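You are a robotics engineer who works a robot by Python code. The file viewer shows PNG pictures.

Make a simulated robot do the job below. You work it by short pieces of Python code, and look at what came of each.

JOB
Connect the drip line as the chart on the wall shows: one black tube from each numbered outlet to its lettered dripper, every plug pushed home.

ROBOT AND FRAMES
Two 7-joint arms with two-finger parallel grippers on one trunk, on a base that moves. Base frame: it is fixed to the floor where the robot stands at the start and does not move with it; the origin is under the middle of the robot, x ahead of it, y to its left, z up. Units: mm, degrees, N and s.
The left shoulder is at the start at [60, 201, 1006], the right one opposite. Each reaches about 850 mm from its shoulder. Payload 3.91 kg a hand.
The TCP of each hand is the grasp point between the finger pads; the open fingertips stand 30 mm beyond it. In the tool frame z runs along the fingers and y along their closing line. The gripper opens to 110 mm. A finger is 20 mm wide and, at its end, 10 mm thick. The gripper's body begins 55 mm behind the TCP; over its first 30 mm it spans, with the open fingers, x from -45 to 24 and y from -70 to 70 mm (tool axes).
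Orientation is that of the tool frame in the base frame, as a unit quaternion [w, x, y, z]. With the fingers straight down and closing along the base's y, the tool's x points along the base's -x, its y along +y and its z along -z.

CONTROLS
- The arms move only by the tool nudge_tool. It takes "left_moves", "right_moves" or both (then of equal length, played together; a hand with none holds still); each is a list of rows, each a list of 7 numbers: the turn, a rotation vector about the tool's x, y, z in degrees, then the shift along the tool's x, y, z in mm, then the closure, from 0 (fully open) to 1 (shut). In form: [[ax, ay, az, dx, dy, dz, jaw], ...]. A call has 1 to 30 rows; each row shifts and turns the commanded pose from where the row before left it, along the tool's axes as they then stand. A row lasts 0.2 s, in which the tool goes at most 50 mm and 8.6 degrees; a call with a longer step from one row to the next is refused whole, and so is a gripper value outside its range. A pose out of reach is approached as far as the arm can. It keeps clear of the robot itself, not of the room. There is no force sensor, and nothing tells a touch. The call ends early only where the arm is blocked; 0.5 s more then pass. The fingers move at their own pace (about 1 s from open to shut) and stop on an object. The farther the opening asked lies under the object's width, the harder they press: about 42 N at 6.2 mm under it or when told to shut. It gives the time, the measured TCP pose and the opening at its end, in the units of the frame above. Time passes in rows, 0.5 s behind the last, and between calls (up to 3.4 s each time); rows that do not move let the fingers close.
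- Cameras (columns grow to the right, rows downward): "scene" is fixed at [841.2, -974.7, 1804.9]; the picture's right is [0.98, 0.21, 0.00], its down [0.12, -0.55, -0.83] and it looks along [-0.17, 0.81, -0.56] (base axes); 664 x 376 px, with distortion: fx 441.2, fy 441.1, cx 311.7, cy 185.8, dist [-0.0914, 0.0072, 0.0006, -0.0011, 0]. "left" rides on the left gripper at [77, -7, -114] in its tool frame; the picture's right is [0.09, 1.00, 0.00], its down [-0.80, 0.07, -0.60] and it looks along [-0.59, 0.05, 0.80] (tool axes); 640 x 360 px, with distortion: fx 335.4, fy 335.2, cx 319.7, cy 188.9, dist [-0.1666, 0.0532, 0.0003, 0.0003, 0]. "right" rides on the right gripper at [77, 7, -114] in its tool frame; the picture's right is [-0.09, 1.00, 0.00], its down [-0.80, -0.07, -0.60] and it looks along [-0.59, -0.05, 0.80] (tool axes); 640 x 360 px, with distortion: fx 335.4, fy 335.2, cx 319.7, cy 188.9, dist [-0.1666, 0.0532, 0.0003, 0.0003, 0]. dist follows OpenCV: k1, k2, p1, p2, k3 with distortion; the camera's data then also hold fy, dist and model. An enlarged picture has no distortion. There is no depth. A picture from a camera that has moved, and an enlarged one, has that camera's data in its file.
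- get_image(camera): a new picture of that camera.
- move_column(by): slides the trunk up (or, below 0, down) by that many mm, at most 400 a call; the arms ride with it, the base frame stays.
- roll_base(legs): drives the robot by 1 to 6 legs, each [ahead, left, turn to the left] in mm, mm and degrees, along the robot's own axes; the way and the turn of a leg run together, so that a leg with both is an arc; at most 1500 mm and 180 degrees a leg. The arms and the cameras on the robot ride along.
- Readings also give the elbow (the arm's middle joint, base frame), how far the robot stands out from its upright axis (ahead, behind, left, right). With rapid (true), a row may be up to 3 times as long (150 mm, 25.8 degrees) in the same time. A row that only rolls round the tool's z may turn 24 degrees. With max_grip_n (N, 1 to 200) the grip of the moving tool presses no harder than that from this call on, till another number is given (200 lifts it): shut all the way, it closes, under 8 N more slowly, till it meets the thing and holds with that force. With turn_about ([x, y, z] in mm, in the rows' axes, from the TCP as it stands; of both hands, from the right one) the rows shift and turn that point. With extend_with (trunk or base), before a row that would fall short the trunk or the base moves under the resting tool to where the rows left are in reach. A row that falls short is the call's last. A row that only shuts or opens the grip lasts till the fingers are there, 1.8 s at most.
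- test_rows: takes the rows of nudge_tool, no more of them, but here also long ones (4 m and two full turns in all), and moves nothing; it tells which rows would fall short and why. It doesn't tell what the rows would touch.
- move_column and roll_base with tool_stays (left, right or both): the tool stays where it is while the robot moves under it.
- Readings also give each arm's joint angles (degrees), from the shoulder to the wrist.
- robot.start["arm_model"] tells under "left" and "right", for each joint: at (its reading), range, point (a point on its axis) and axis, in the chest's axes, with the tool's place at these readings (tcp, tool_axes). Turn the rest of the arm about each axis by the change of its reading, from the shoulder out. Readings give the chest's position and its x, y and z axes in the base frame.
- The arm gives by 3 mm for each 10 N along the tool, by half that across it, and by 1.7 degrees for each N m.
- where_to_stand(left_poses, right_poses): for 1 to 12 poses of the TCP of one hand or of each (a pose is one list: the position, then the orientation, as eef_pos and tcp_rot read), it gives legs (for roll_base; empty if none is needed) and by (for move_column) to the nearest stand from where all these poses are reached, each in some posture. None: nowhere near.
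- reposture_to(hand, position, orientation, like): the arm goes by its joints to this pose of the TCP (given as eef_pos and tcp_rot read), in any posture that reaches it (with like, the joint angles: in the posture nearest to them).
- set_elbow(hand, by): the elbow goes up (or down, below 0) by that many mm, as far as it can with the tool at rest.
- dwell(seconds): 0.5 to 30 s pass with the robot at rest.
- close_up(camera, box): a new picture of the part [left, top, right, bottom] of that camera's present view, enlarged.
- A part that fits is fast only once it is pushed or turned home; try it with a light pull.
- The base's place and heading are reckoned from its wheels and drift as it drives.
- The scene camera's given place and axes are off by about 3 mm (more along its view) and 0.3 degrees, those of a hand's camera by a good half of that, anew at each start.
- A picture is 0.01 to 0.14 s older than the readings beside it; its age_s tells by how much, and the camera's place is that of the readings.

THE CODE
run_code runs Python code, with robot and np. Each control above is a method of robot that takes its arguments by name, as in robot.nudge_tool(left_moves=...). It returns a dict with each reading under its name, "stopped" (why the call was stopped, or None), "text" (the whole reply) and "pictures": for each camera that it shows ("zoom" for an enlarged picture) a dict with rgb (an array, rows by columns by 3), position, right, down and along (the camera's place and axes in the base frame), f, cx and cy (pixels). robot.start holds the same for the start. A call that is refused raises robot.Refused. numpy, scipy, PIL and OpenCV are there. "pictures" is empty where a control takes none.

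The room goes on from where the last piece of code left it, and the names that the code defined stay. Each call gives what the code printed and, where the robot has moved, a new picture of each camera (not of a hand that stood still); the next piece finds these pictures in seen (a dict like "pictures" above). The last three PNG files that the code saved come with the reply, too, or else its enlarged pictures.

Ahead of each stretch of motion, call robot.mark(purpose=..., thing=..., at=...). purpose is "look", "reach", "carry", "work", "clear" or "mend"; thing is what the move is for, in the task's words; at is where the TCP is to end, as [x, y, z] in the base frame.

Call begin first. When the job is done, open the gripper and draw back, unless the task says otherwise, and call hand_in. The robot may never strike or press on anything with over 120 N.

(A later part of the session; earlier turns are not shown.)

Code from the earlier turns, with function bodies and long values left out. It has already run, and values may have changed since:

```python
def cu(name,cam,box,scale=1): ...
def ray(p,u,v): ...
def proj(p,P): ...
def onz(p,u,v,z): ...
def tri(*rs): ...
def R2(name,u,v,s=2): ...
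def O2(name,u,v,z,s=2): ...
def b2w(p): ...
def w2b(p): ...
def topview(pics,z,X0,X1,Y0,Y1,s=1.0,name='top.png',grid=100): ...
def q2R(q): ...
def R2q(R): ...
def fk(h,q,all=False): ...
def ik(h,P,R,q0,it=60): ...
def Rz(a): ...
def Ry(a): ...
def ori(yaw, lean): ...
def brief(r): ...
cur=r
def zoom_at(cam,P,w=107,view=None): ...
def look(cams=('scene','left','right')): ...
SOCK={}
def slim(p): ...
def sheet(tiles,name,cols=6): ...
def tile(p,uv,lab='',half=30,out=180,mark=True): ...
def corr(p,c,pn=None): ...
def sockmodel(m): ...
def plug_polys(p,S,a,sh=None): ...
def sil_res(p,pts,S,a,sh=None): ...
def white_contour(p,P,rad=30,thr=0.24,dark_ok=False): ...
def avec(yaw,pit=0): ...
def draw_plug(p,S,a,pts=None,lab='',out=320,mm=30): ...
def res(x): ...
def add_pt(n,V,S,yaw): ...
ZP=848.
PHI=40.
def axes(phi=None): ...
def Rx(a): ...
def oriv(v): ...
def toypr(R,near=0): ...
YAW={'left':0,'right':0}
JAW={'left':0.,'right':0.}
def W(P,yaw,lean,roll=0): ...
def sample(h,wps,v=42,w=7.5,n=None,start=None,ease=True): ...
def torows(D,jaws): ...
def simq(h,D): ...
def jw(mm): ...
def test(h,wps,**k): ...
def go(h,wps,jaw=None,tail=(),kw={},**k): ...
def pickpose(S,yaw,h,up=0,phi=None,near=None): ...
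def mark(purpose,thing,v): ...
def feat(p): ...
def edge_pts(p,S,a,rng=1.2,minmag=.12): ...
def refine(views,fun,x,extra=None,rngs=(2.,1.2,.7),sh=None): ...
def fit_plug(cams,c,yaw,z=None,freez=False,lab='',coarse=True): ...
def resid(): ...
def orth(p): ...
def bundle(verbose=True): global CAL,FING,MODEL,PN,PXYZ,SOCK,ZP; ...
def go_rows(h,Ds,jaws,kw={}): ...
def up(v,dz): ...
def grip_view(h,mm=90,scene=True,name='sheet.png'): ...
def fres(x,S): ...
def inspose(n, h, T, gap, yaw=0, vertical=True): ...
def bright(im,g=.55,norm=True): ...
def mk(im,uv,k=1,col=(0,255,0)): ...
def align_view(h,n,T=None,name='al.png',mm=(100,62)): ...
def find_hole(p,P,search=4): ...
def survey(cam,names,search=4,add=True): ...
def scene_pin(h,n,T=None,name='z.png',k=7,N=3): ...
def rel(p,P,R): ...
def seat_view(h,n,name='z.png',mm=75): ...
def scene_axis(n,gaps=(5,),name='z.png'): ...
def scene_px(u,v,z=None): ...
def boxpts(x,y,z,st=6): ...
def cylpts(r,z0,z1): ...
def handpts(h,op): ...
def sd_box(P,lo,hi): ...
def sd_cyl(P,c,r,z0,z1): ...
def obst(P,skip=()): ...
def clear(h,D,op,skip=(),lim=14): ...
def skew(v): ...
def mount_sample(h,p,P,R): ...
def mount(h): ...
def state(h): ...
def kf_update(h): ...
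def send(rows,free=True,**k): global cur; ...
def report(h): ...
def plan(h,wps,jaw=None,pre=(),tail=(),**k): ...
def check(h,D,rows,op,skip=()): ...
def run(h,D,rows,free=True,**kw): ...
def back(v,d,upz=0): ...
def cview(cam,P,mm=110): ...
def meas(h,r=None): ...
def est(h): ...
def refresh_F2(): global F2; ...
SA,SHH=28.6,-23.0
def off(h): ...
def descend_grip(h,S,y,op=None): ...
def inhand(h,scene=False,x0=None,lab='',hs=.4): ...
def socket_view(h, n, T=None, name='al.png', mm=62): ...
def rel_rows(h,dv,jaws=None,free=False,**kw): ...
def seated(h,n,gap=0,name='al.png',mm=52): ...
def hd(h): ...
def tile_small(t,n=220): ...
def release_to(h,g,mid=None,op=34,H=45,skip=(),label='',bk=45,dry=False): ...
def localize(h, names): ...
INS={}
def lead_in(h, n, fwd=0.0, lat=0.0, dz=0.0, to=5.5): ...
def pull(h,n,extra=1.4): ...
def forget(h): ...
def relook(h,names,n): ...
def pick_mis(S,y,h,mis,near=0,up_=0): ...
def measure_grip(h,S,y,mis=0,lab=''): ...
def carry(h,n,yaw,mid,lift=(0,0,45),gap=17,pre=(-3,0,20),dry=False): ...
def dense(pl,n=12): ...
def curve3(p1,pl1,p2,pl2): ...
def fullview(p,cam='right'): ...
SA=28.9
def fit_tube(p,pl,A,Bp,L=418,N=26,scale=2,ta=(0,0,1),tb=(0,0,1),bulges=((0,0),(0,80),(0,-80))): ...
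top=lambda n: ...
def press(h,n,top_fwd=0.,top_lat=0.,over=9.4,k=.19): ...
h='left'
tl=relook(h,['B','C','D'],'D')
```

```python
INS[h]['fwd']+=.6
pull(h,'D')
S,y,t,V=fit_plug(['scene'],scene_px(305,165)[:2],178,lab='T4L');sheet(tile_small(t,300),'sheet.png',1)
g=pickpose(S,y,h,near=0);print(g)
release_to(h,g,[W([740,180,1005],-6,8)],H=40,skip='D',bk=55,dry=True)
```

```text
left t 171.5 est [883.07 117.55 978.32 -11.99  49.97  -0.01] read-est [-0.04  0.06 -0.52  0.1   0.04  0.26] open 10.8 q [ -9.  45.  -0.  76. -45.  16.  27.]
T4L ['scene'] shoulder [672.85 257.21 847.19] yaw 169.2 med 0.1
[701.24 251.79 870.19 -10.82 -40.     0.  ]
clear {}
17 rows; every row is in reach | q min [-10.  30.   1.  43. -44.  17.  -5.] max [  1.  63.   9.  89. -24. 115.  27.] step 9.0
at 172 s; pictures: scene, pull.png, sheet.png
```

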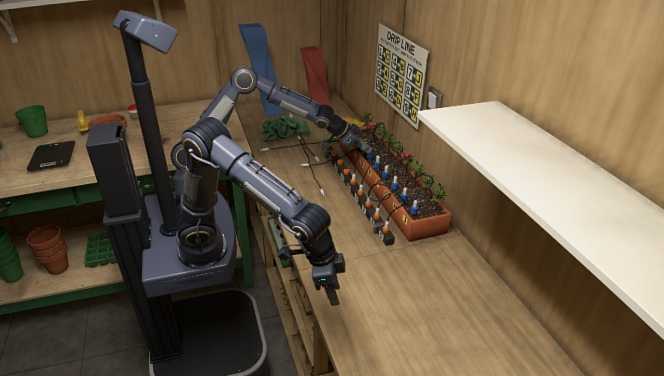

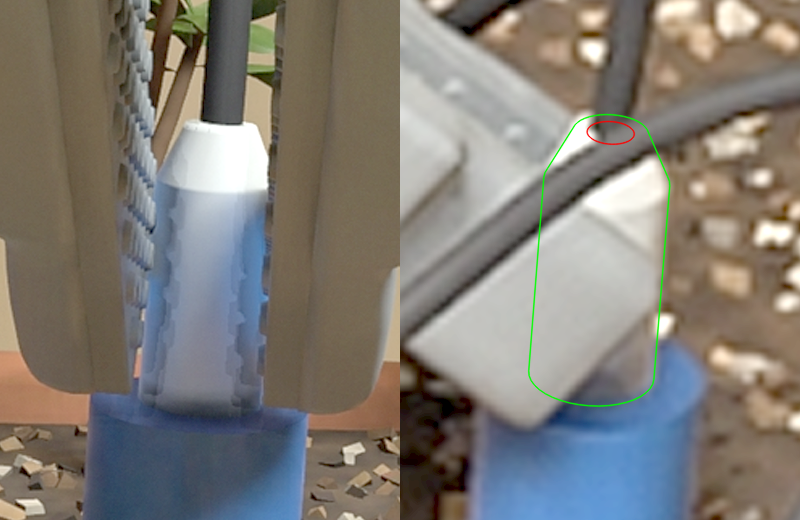

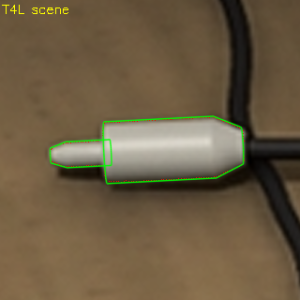

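```python
release_to(h,g,[W([745,185,995],-8,8)],H=30,skip='D',bk=55,label='other plug of the black tube for outlet 3')
```

```text
clear {}
17 rows; every row is in reach | q min [-10.  30.   1.  43. -44.  17.  -5.] max [  2.  64.  10.  88. -25. 114.  27.] step 9.0
left t 176.0 est [700.39 251.33 900.19 -10.72 -40.01   0.01] read-est [-1.66 -0.77 -0.09  0.2  -0.    0.05] open 33.7 q [  2.  63.   4.  44. -27. 114.  -4.]
at 176 s; pictures: scene, left
```

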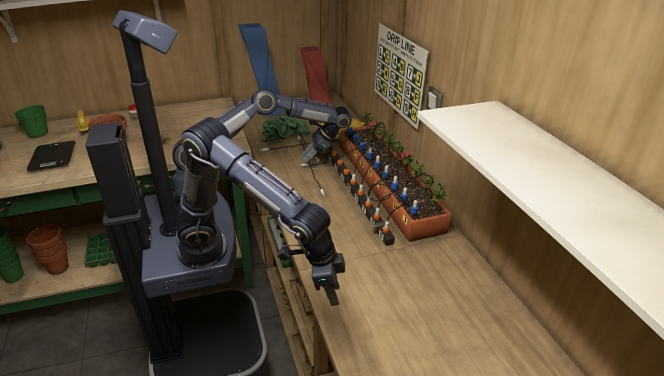

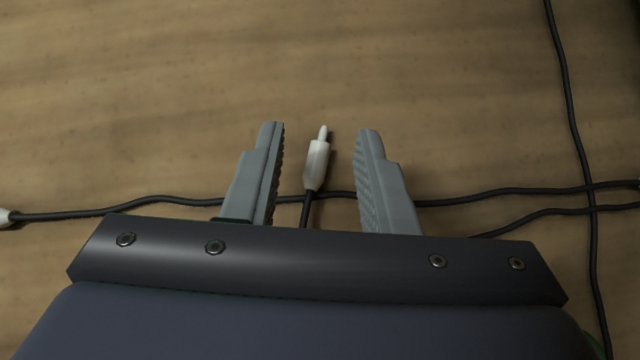

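```python
look()
def fit5(cams,S,y,mm=110):
    V=[cview(c,b2w(S-10*w2b(avec(y))),mm)[0] for c in cams]
    fun=lambda x:(b2w(x[:3]),avec(x[3],x[4]))
    x,E,med=refine(V,fun,np.r_[S,y,0],extra=lambda x:[.05*(x[2]-ZP)],rngs=(3,2,1.2,.7));print('fit5',x,med.round(2))
    return x,[draw_plug(p,*fun(x),e) for p,e in zip(V,E)]
S1,y1,t1,V1=fit_plug(['left'],S[:2]-10*w2b(avec(y))[:2],y-7,lab='T4L',coarse=False)
x5,t=fit5(['left','scene'],S1,y1);sheet(t1+t,'sheet.png',3)
```

```text
T4L ['left'] shoulder [675.89 258.22 847.19] yaw 160.5 med 0.06
fit5 [675.78 258.21 846.17 160.73  -5.07] 0.1
at 176 s; pictures: sheet.png
```

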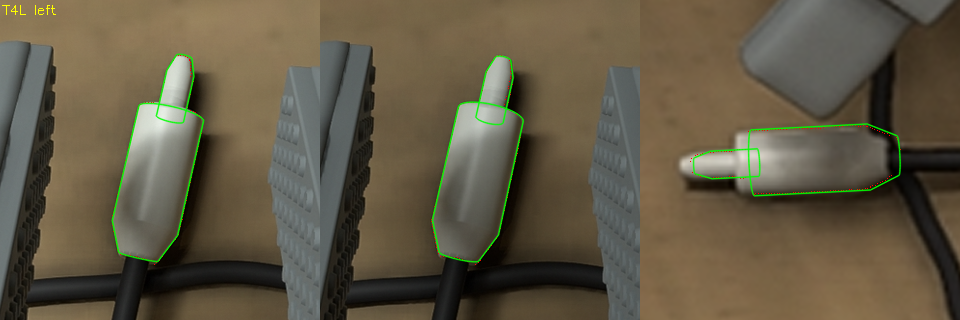

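```python
def descend_grip(h,S,y,op=None,pit=0.):
    yy=y+180;yy+=360*round((YAW[h]-yy)/360);a,u=axes();R=oriv([yy,-PHI-pit])
    g=W(np.array(S)-R@(SA*a+SHH*u),yy,-PHI-pit)+off(h);s0=state(h);H=s0[2]-g[2];op=JAW[h] if op is None else jw(op)
    D=np.array([s0]+[np.r_[s0[:2]+(g[:2]-s0[:2])*f,g[2]+z,s0[3:]+(g[3:]-s0[3:])*f] for z,f in zip((H*.68,H*.3,4,0),(.6,1,1,1))])
    run(h,D,torows(D,[op]*4)+[[0,0,0,0,0,0,1.]])
SA=29.8
descend_grip(h,np.r_[x5[:2],ZP],x5[3],pit=-4.5)
xh,TH,t=inhand(h);TN=(TH[0],axes()[0]);sheet(tile_small(t,280),'sheet.png',1)
if 28<xh[0]<31.5 and 10<cur[h+'_opening']<11.6:
    carry(h,'3',-18,[745,225,950],lift=(0,0,35),pre=(-10,3,22))
    cu('z','scene',[290,120,410,215],1.5)
```

```text
left t 177.8 est [701.92 248.69 872.51 -19.26 -35.53  -0.01] read-est [-0.46 -0.86  0.09  0.04 -0.11 -0.02] open 10.7 q [  1.  62.   4.  51. -31. 104.  -9.]
left in hand a,h,y,pitch,yaw [ 31.44 -22.64  -0.04   0.74   0.59] med 0.03
clear {}
13 rows; every row is in reach | q min [  1.  30.   5.  53. -34.   0.  -9.] max [  9.  59.  13.  99. -28. 103.   4.] step 11.0
left t 180.9 est [789.9  191.81 933.22 -18.04  50.01  -0.03] read-est [-1.33 -0.04 -0.52 -0.13  0.02 -0.1 ] open 10.7 q [  7.  33.   6. 100. -33.   0.   3.]
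z {'position': array([ 841.2, -974.7, 1804.9]), 'right': array([0.98, 0.21, 0.  ]), 'down': array([ 0.12, -0.55, -0.83]), 'along': array([-0.17,  0.81, -0.56]), 'f': 1736.5, 'cx': 179.7, 'cy': 261.1, 'age_s': 0.033} (377, 664, 3)
at 181 s; pictures: scene, left, sheet.png, z.png
```

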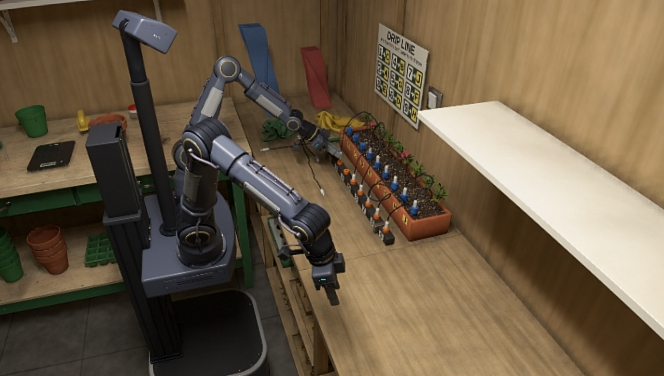

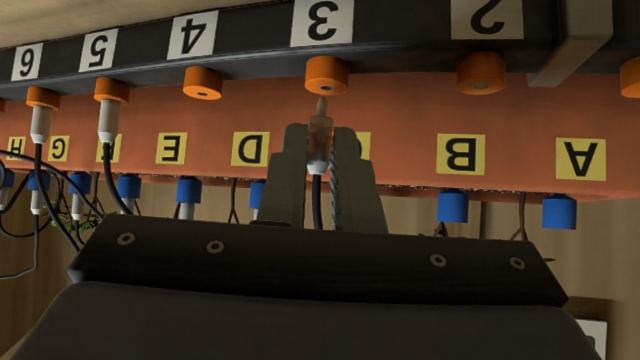

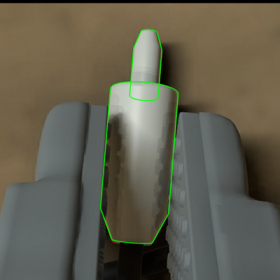

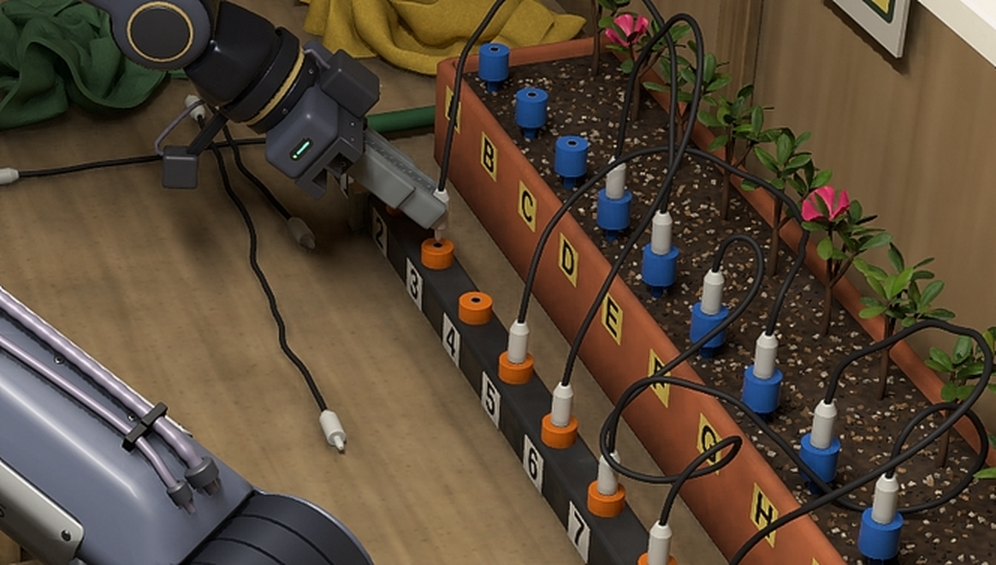

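```python
tl=relook(h,['2','3','4'],'3')
```

```text
left 2 off mm [1.18 0.64] 0.47
left 3 off mm [1.23 0.5 ] 0.8
left 4 off mm [1.5  0.41] 1.12
pose fix [-0.04 -0.7  -0.16 -0.04  0.01 -0.06] model [813.93  37.08 884.83   0.03  -0.01   0.74  73.98  95.03   0.24  63.79]
shoulder-socket [-1.06 -1.08 16.64] tip [-1.07 -1.09  5.64] 11.3 px/mm
at 181 s; pictures: al.png
```

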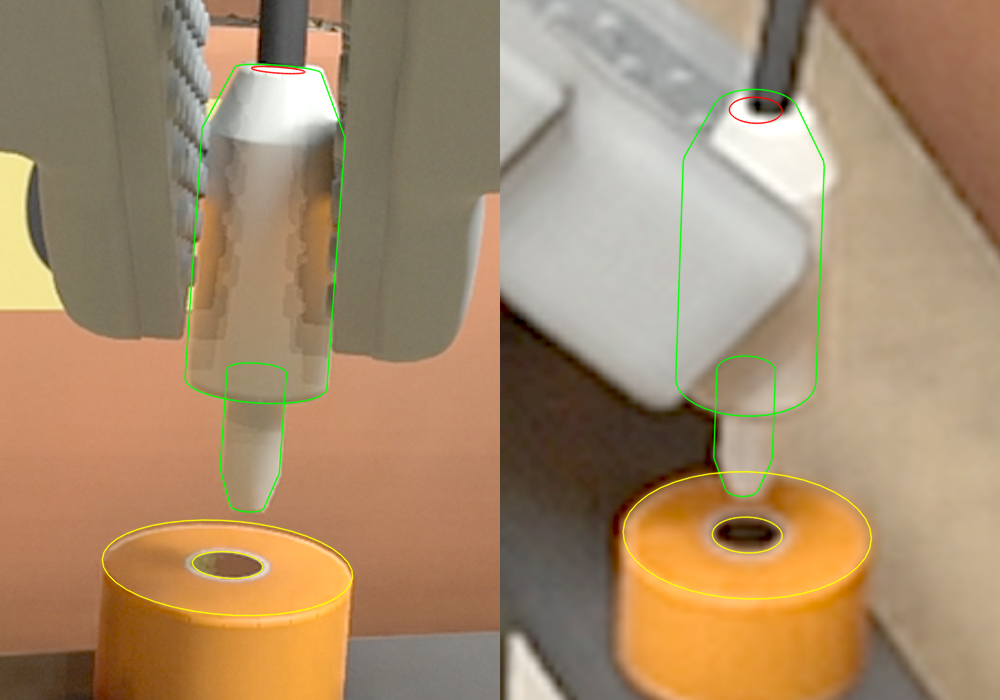

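```python
lead_in(h,'3',fwd=.9,dz=.2)
```

```text
left t 181.9 est [790.77 192.95 921.88 -18.04  50.01  -0.03] read-est [ 0.82 -0.44  1.82 -0.13  0.02 -0.1 ] open 10.7 q [  7.  34.   5. 100. -33.  -1.   3.]
at 182 s; pictures: scene, left, al.png
```

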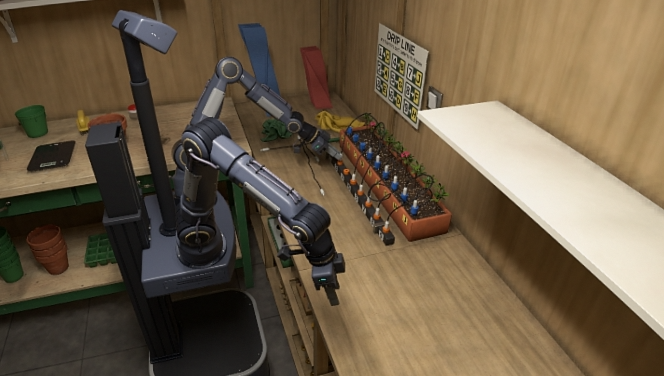

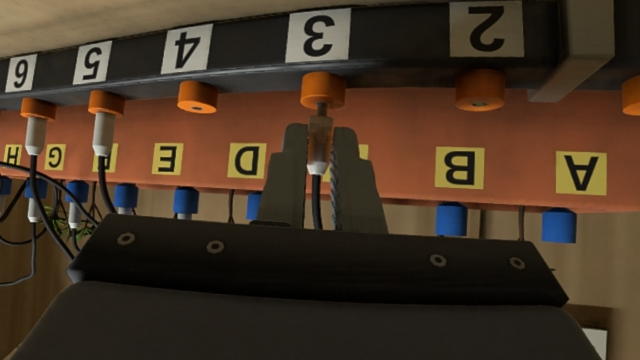

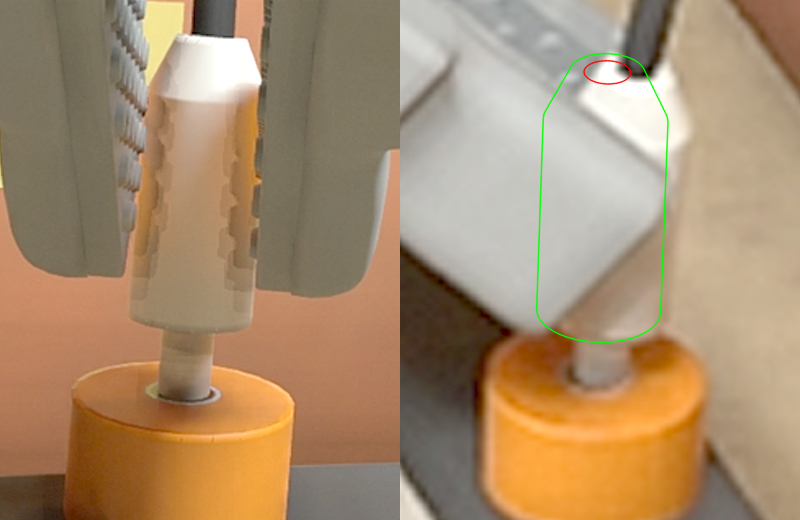

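```python
F_,L_=hd(h)
rel_rows(h,[-2.4*F_+[0,0,-1.2],-.1*F_+[0,0,-4.5],.2*F_+[0,0,-4.5],.3*F_+[0,0,-3.3],.1*F_+[0,0,-1.8]])
INS[h].update(gap=-9.4,fwd=1.3);seated(h,'3',0)
```

```text
left t 183.2 est [788.96 193.54 906.58 -18.04  50.01  -0.03] read-est [ 1.32 -0.09  9.22 -0.15  1.12  0.05] open 10.7 q [  7.  35.   4. 101. -33.  -4.   2.]
at 183 s; pictures: scene, left, al.png
```

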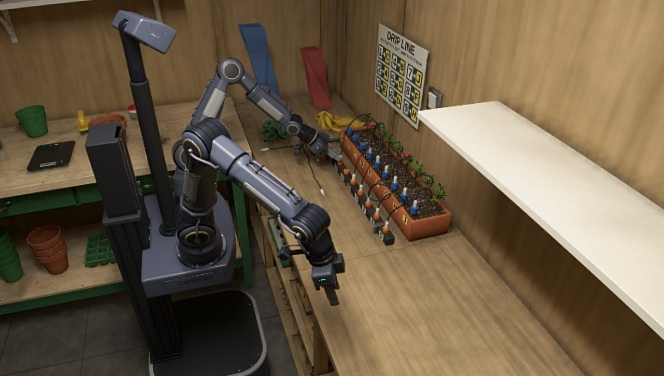

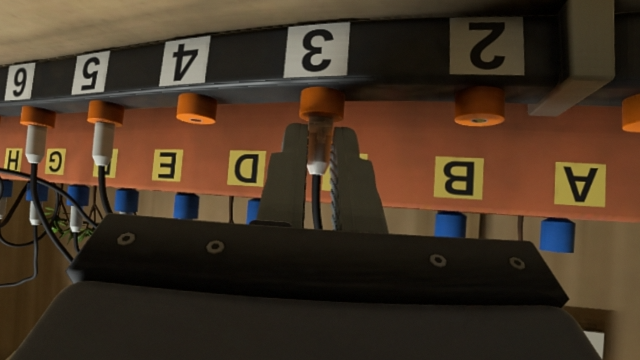

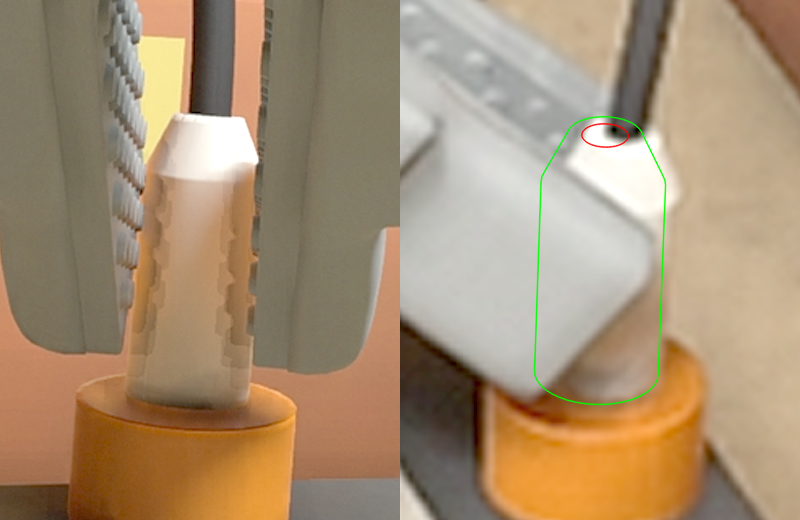

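```python
rel_rows(h,[-1.6*F_+[0,0,-.2]]);seated(h,'3',0)
INS[h].update(gap=-9.6,fwd=-.5);pull(h,'3')
```

```text
left t 183.6 est [787.44 194.04 906.38 -18.04  50.01  -0.03] read-est [ 2.62 -0.57  9.22 -0.15  1.38  0.03] open 10.7 q [  6.  35.   3. 101. -33.  -5.   2.]
left t 184.3 est [787.63 193.98 917.38 -18.04  50.01  -0.03] read-est [ 2.74 -0.34 -1.18 -0.14  0.13 -0.11] open 10.7 q [  7.  35.   4. 100. -33.  -2.   2.]
at 184 s; pictures: scene, al.png, pull.png
```

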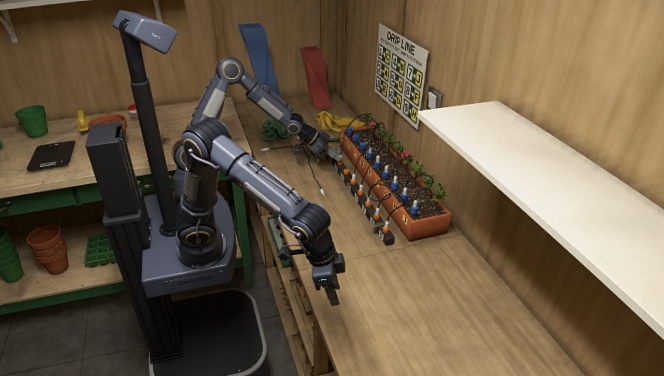

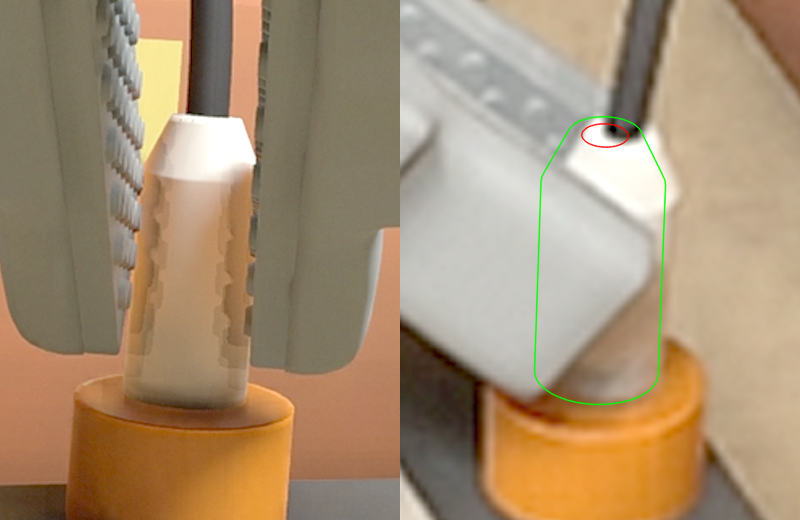

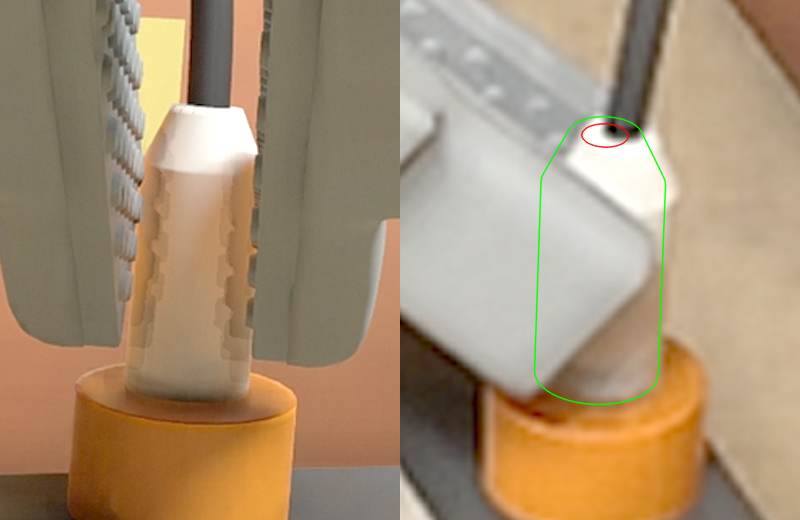

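```python
look();ZS=cu('z','scene',[310,100,410,185],2);cu('z2','scene',[250,105,340,160],2);
```

```text
z {'position': array([ 841.2, -974.7, 1804.9]), 'right': array([0.98, 0.21, 0.  ]), 'down': array([ 0.12, -0.55, -0.83]), 'along': array([-0.17,  0.81, -0.56]), 'f': 1937.7, 'cx': 117.6, 'cy': 380.3, 'age_s': 0.046} (377, 664, 3)
z2 {'position': array([ 841.2, -974.7, 1804.9]), 'right': array([0.98, 0.21, 0.  ]), 'down': array([ 0.12, -0.55, -0.83]), 'along': array([-0.17,  0.81, -0.56]), 'f': 2994.9, 'cx': 445.8, 'cy': 551.6, 'age_s': 0.046} (377, 664, 3)
at 184 s; pictures: z.png, z2.png
```

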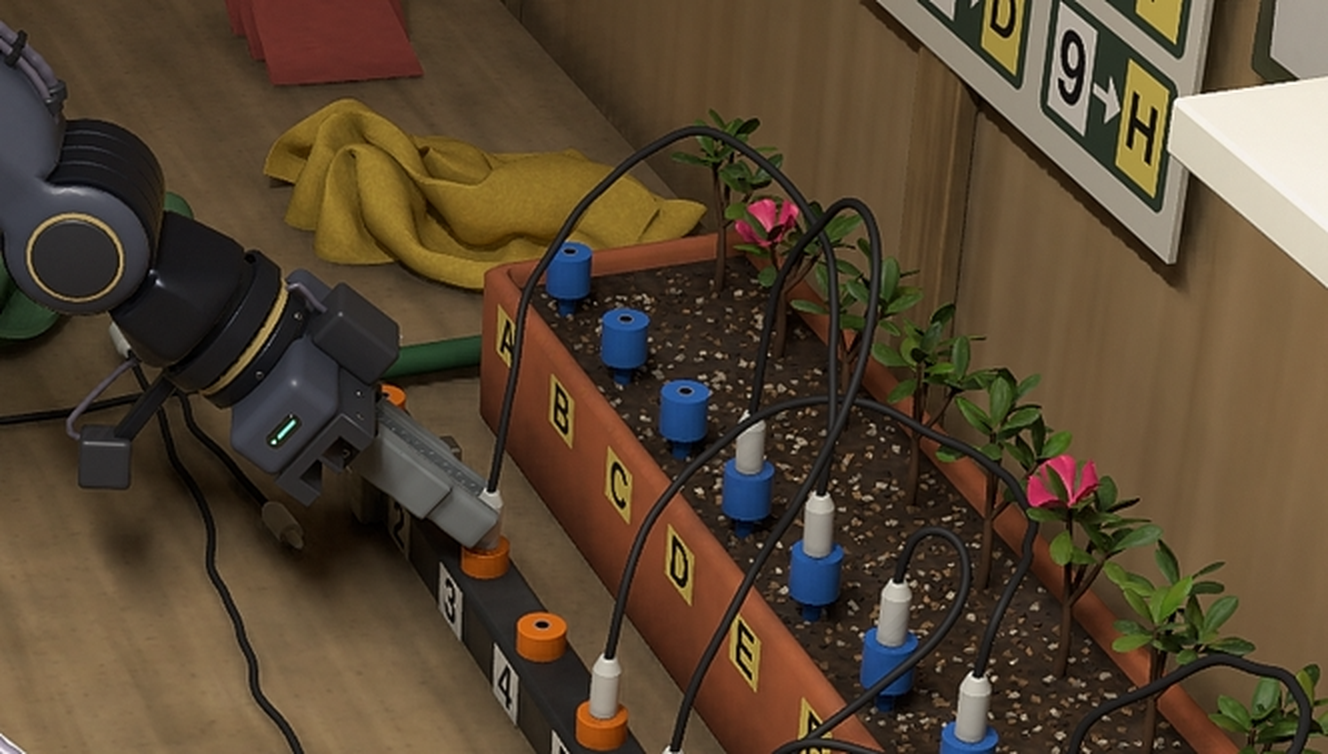

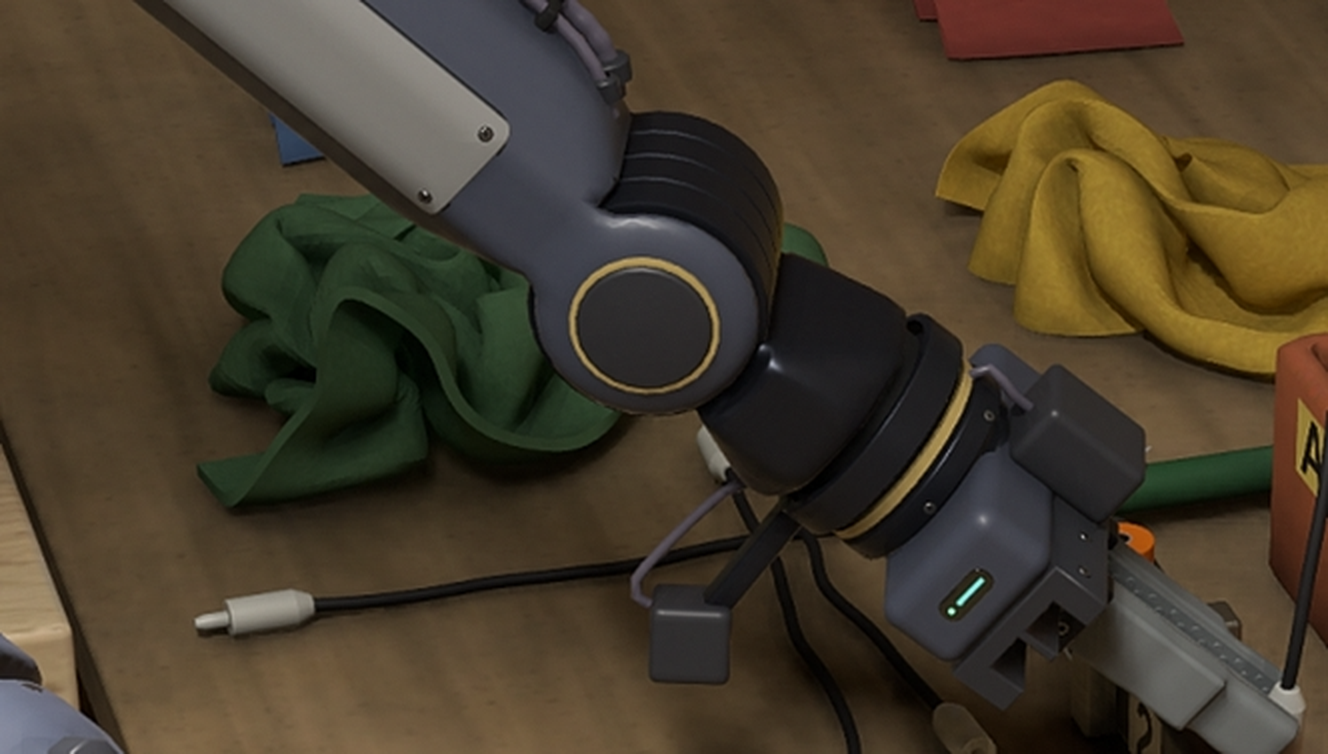

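```python
o=fit_tube(corr(ZS,CAL['scene']),[(493,490),(505,410),(520,320),(555,245),(610,180),(670,138),(700,131),(740,146),(795,195),(826,245),(834,320),(832,410),(822,493)],top('3'),top('E'))
for c,Y in o[:3]: print(round(c),Y[::2].round().astype(int).tolist())
ARCH={'3E':o[0][1]}
_obst=obst
from scipy.spatial import cKDTree
def obst(P,skip=()):
    o=_obst(P,skip)
    for k,Y in ARCH.items():
        if not any(s in k for s in skip): o['arch'+k]=cKDTree(dense(Y,4)).query(P)[0]-2.3
    o['hose']=sd_box(P,(795,355,840),(1080,395,868));o['cloth']=sd_box(P,(560,505,840),(810,720,880));o['ycloth']=sd_box(P,(860,480,840),(1070,720,880))
    return o
S,y,t,V=fit_plug(['scene'],(694,47),-93,lab='T3R')
SA=28.6;g=pickpose(S,y,h,near=60);print(g)
release_to(h,g,[W([715,135,975],35,5)],H=40,skip='3',label='plug of the black tube for dripper C')
```

```text
[np.float64(22.2), np.float64(22.2), np.float64(22.2)]
22 [[812, 185, 912], [818, 185, 944], [822, 187, 976], [829, 187, 1007], [840, 182, 1037], [854, 172, 1064], [869, 156, 1088], [883, 133, 1104], [895, 104, 1105], [907, 77, 1093], [912, 56, 1070], [911, 45, 1040], [910, 39, 1008], [909, 39, 976]]
22 [[812, 185, 912], [818, 185, 944], [823, 188, 976], [830, 190, 1007], [842, 186, 1036], [857, 176, 1063], [872, 160, 1086], [886, 136, 1102], [897, 107, 1103], [908, 79, 1092], [913, 57, 1069], [911, 45, 1040], [910, 40, 1008], [909, 39, 976]]
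22 [[812, 185, 912], [818, 185, 944], [823, 188, 976], [830, 190, 1007], [842, 186, 1036], [857, 176, 1063], [872, 160, 1086], [886, 136, 1102], [897, 107, 1103], [908, 79, 1092], [913, 57, 1069], [911, 45, 1040], [910, 40, 1008], [909, 39, 976]]
T3R ['scene'] shoulder [693.71  36.06 847.15] yaw -93.4 med 0.05
[695.41  64.61 870.15  86.59 -40.     0.  ]
clear {}
22 rows; every row is in reach | q min [-34.  24. -28.  71. -34.  -1.   2.] max [  9.  45.   6. 108.  37.  76.  68.] step 18.0
left t 189.8 est [695.64  64.51 911.1   86.58 -40.08   0.06] read-est [ 0.6  -0.23  1.6  -0.09 -0.13  0.13] open 33.7 q [-10.  43. -12.  85.  33.  59.  70.]
at 190 s; pictures: scene, left, 878_zoom.png
```

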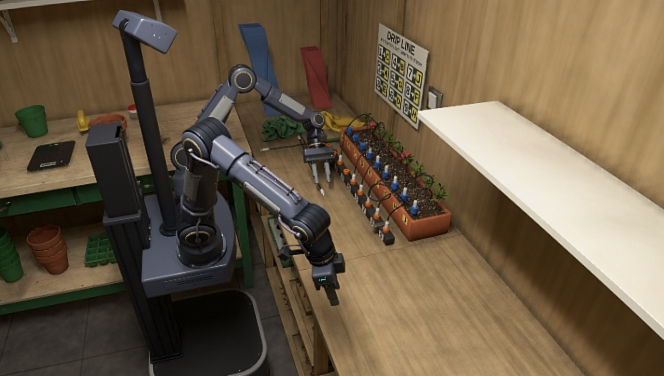

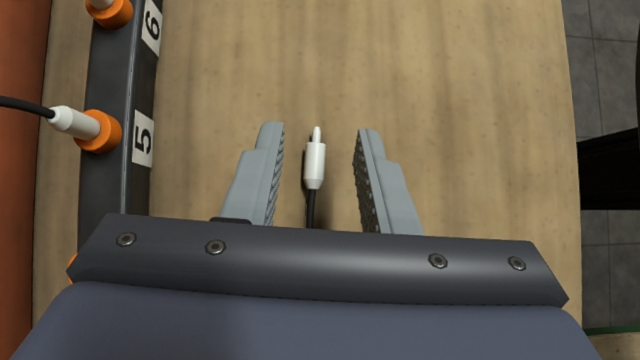

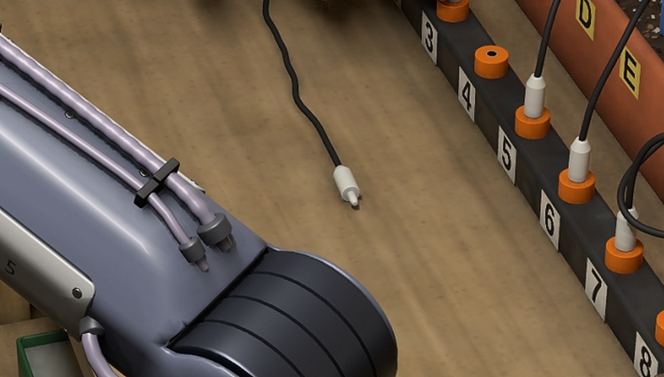

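```python
xh,TN=measure_grip(h,S,y,0,'T3R')
if 27.8<xh[0]<31.6 and 10<cur[h+'_opening']<11.6:
    s0=state(h);wps=[W(s0[:3]+[-2,-8,50],82,-33),W([690,35,1010],45,0),W([700,70,1050],5,30)]
    D,rows=plan(h,wps)
    if check(h,D,rows,11):
        mark('carry','plug of the black tube to dripper C',inspose('C',h,TN,0,yaw=-45));run(h,D,rows)
        cu('z','scene',[260,100,400,210],2)
```

```text
T3R ['left'] shoulder [694.58  37.64 847.15] yaw -93.2 med 0.01
left t 191.8 est [696.38  66.57 869.78  86.7  -40.01  -0.06] read-est [ 0.73  0.98 -0.98 -0.33 -0.11 -0.17] open 10.6 q [ -8.  47. -10.  86.  34.  55.  65.]
left in hand a,h,y,pitch,yaw [ 29.6  -22.38   0.34   1.75  -2.44] med 0.12
clear {}
16 rows; every row is in reach | q min [-45.  27. -21.  70. -31.  48.  44.] max [-11.  45. -12.  92.  31.  77.  77.] step 6.0
left t 195.6 est [ 699.57   69.35 1050.24    4.98   30.01    0.09] read-est [-1.01 -1.22  0.76 -0.05 -0.02  0.23] open 10.6 q [-45.  27. -21.  92. -32.  48.  45.]
z {'position': array([ 841.2, -974.7, 1804.9]), 'right': array([0.98, 0.21, 0.  ]), 'down': array([ 0.12, -0.55, -0.83]), 'along': array([-0.17,  0.81, -0.56]), 'f': 1500.0, 'cx': 268.8, 'cy': 294.1, 'age_s': 0.036} (377, 664, 3)
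at 196 s; pictures: scene, left, sheet.png, z.png
```

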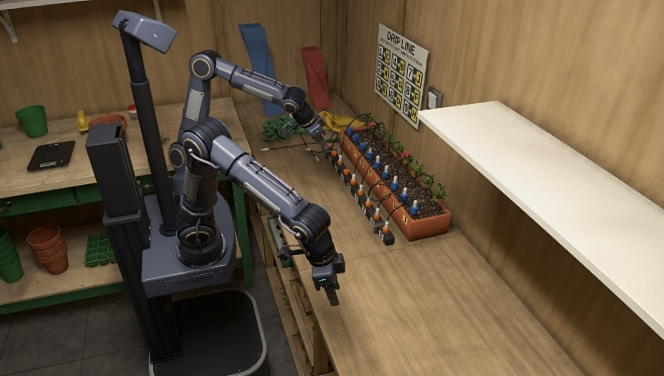

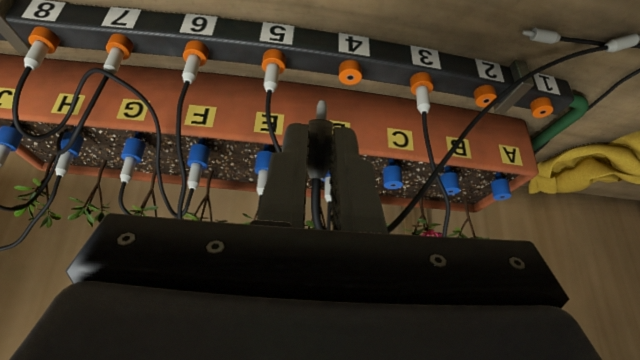

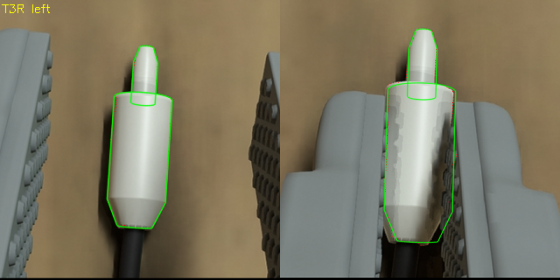

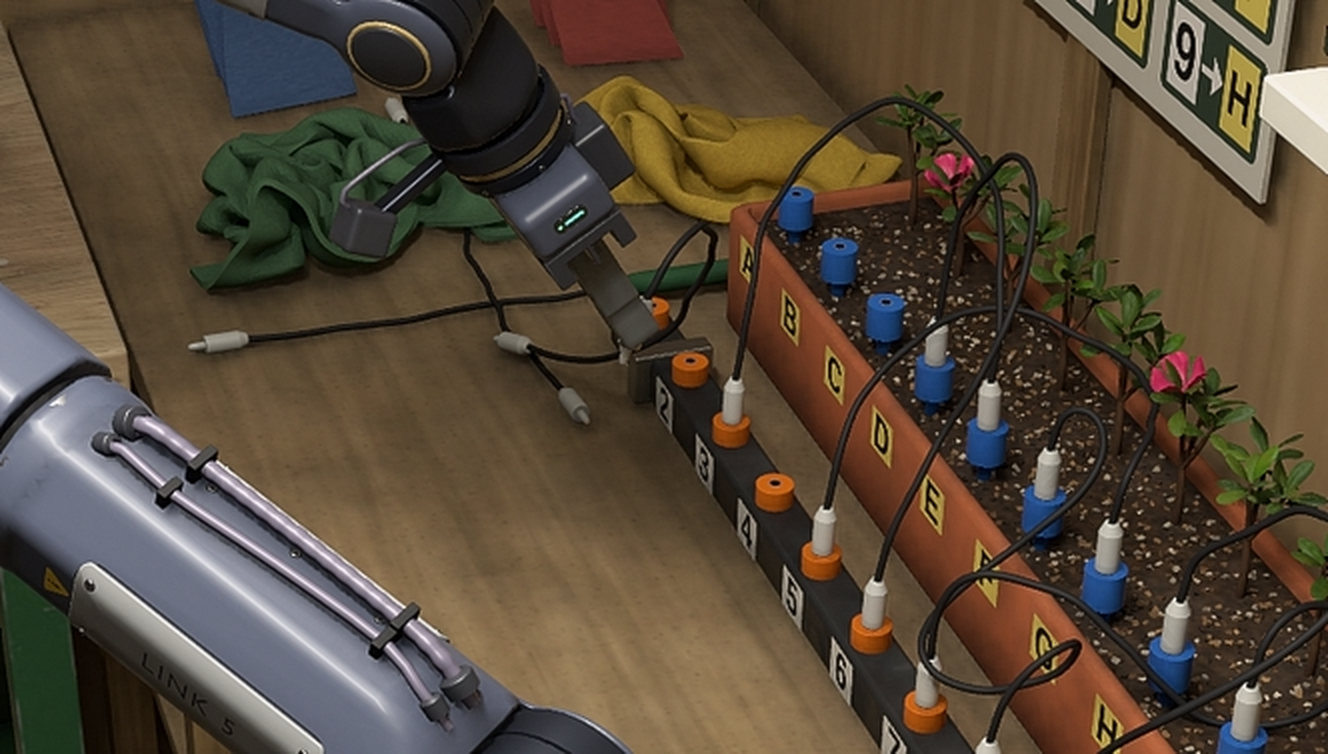

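```python
a,u=axes();TN=(29.6*a-23.3*u+np.array([0,-.1,0]),a)
hv=inspose('C',h,TN,17,yaw=-47);print(hv)
wps=[W([745,200,1045],-25,42),W([835,252,1020],-45,49),W(hv[:3]+[-12,12,8],-47,50),hv]
D,rows=plan(h,wps)
if check(h,D,rows,11):
    run(h,D,rows);cu('z','scene',[260,100,400,210],2)
```

```text
[891.22 203.57 995.33 -47.    50.     0.  ]
clear {('rail', 'arch3E'): (10.2, 10)}
11 rows; every row is in reach | q min [-41.  17. -20.  53. -32.  29. -69.] max [22. 50. 18. 99. 15. 49. 39.] step 21.0
left t 198.3 est [891.44 202.43 995.83 -47.07  50.03   0.01] read-est [ 0.24 -2.24  1.07 -0.02  0.1  -0.08] open 10.6 q [ 14.  50.  16.  53.  12.  48. -66.]
z {'position': array([ 841.2, -974.7, 1804.9]), 'right': array([0.98, 0.21, 0.  ]), 'down': array([ 0.12, -0.55, -0.83]), 'along': array([-0.17,  0.81, -0.56]), 'f': 1500.0, 'cx': 268.8, 'cy': 294.1, 'age_s': 0.02} (377, 664, 3)
at 199 s; pictures: scene, left, z.png
```

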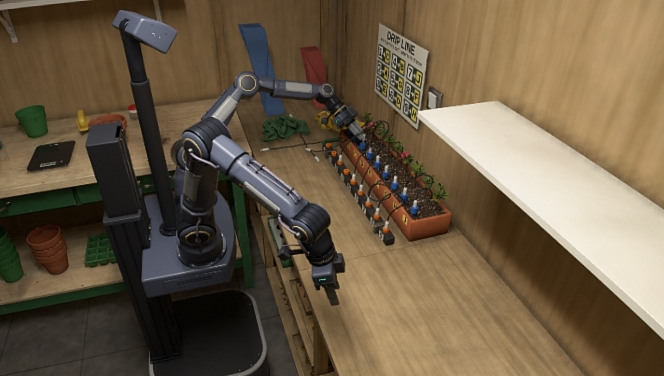

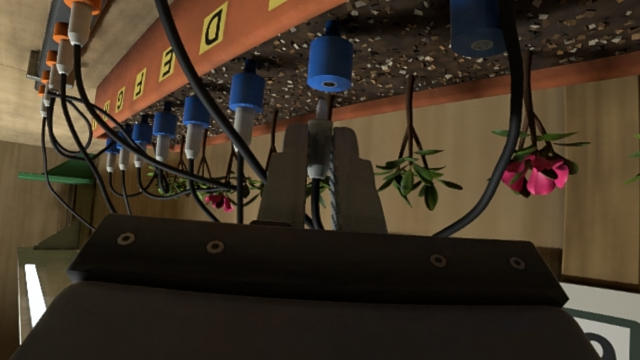

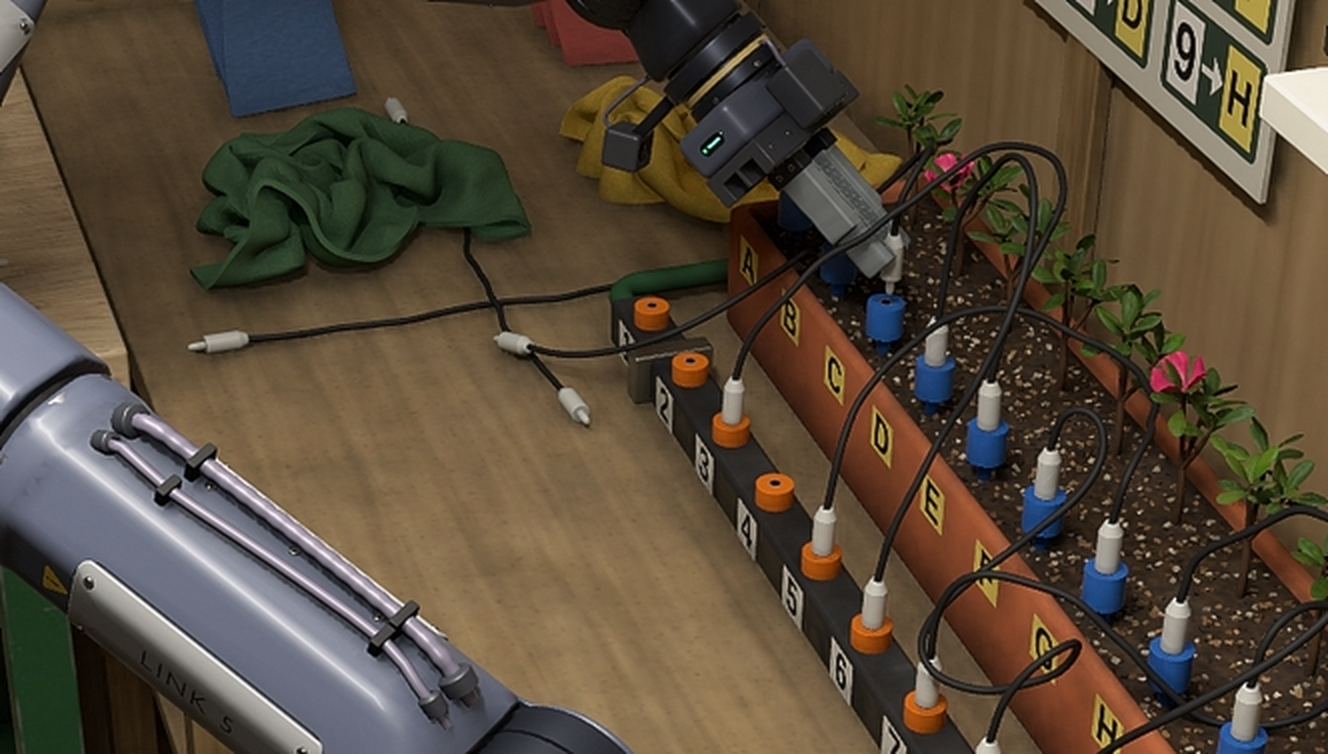

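```python
look();forget(h);tl=survey(h,['B','C'],search=7);bundle(False);print(PN[(h,cur['clock'])]);sheet(tl,'sheet.png');socket_view(h,'C')
```

```text
left C off mm [ 2.3 -2.4] 1.3
[ 0.07 -1.17  1.63 -0.05 -0.07 -0.07]
shoulder-socket [-0.88 -2.82 19.85] tip [-0.86 -2.83  8.85] 11.3 px/mm
at 199 s; pictures: sheet.png, al.png
```

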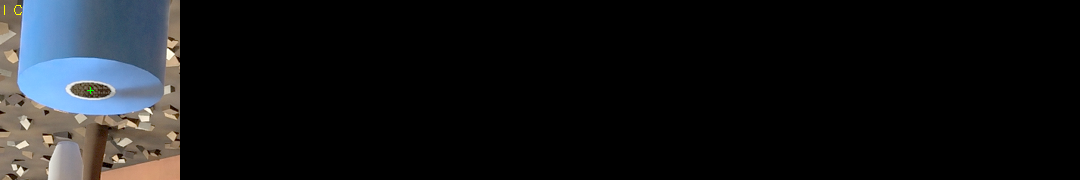

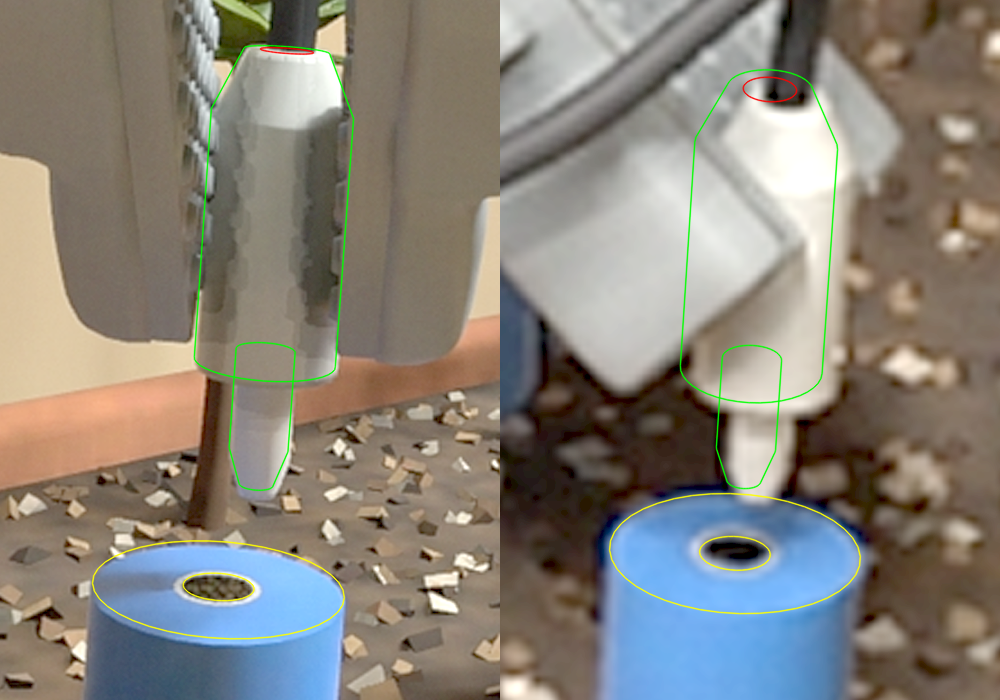

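```python
def refit(h,n,d0=(0,0,0)):
    global TN
    P,R=est(h);S=P+R@TN[0]+d0;V=[cview(c,b2w(S+[0,0,5]),m)[0] for c,m in((h,90),('scene',60))]
    def fun(x): d=np.array([x[3]/57.3,x[4]/57.3,-1]);return b2w(x[:3]),b2w(d/np.linalg.norm(d))
    x,E,med=refine(V,fun,np.r_[S,0,0],extra=lambda x:.05*x[3:],rngs=(1.5,1,.6))
    Sw,aw=fun(x);TN=(R.T@(x[:3]-P),R.T@w2b(aw));print('plug-socket',x[:3]-w2b(SOCK[n]),'tilt',x[3:],'med',med.round(2));socket_view(h,n)
F_,L_=hd(h);refit(h,'C',1.5*F_+[0,0,-.8])
```

```text
plug-socket [-0.03 -3.7  18.86] tilt [-0.3  -0.43] med 0.06
shoulder-socket [-0.03 -3.7  18.86] tip [-0.09 -3.78  7.86] 11.3 px/mm
at 199 s; pictures: al.png
```

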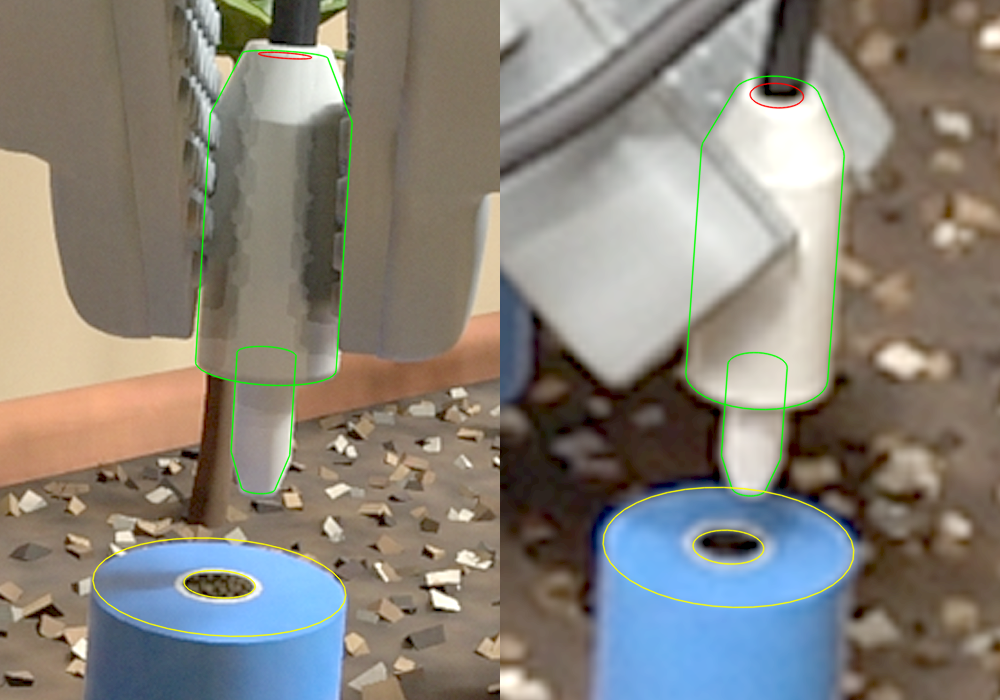

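```python
def approach(h,n,gap=13.,fwd=0.):
    P,R=est(h);F_,L_=hd(h);e=P+R@TN[0]-w2b(SOCK[n])+fwd*F_
    mark('work',f'plug into {"outlet" if n.isdigit() else "dripper"} {n}',np.r_[P-e,0,0,0])
    d=e[2]-gap;rel_rows(h,[[-e[0],-e[1],-.45*d],[0,0,-.55*d]],free=True)
def lead_in(h,n,fwd=0.,lat=0.,dz=0.,to=5.5,comp=.2):
    P,R=est(h);F_,L_=hd(h);e=P+R@TN[0]-w2b(SOCK[n])+fwd*F_+lat*L_+[0,0,dz];gap=e[2]
    mark('work',f'plug into {"outlet" if n.isdigit() else "dripper"} {n}',np.r_[P-e,0,0,0])
    d1=max(gap-14.5,.5);r=gap-d1-to;INS[h]=dict(gap=to,fwd=comp)
    rel_rows(h,[[-e[0],-e[1],-d1],[0,0,-r/2],comp*F_+[0,0,-r/2]]);seated(h,n,to+2)
approach(h,'C',13.3)
```

```text
left t 199.4 est [891.67 206.16 990.23 -47.06  50.05  -0.02] read-est [ 0.66  0.04 -0.03  0.07  0.08 -0.1 ] open 10.6 q [ 15.  50.  17.  53.  12.  48. -67.]
at 199 s; pictures: scene, left
```

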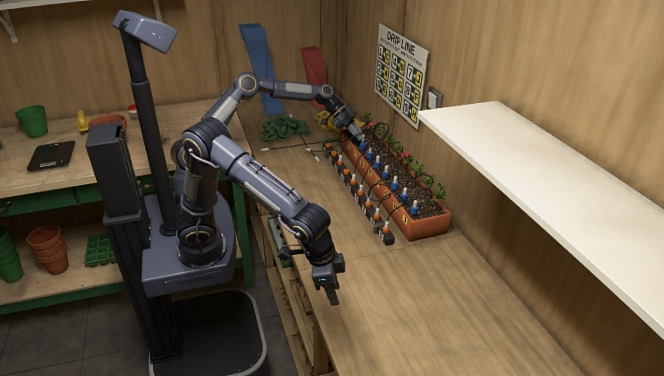

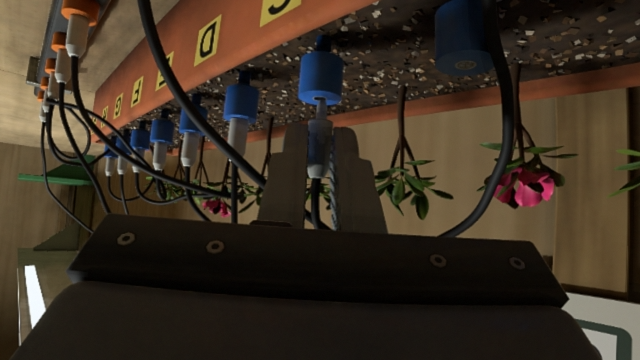

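```python
look();forget(h);tl=survey(h,['C'],search=5);bundle(False);refit(h,'C')
```

```text
left C off mm [ 0.04 -0.72] 0.81
plug-socket [-0.21  2.28 12.65] tilt [-0.45 -0.7 ] med 0.09
shoulder-socket [-0.21  2.28 12.65] tip [-0.3   2.14  1.65] 11.3 px/mm
at 199 s; pictures: al.png
```

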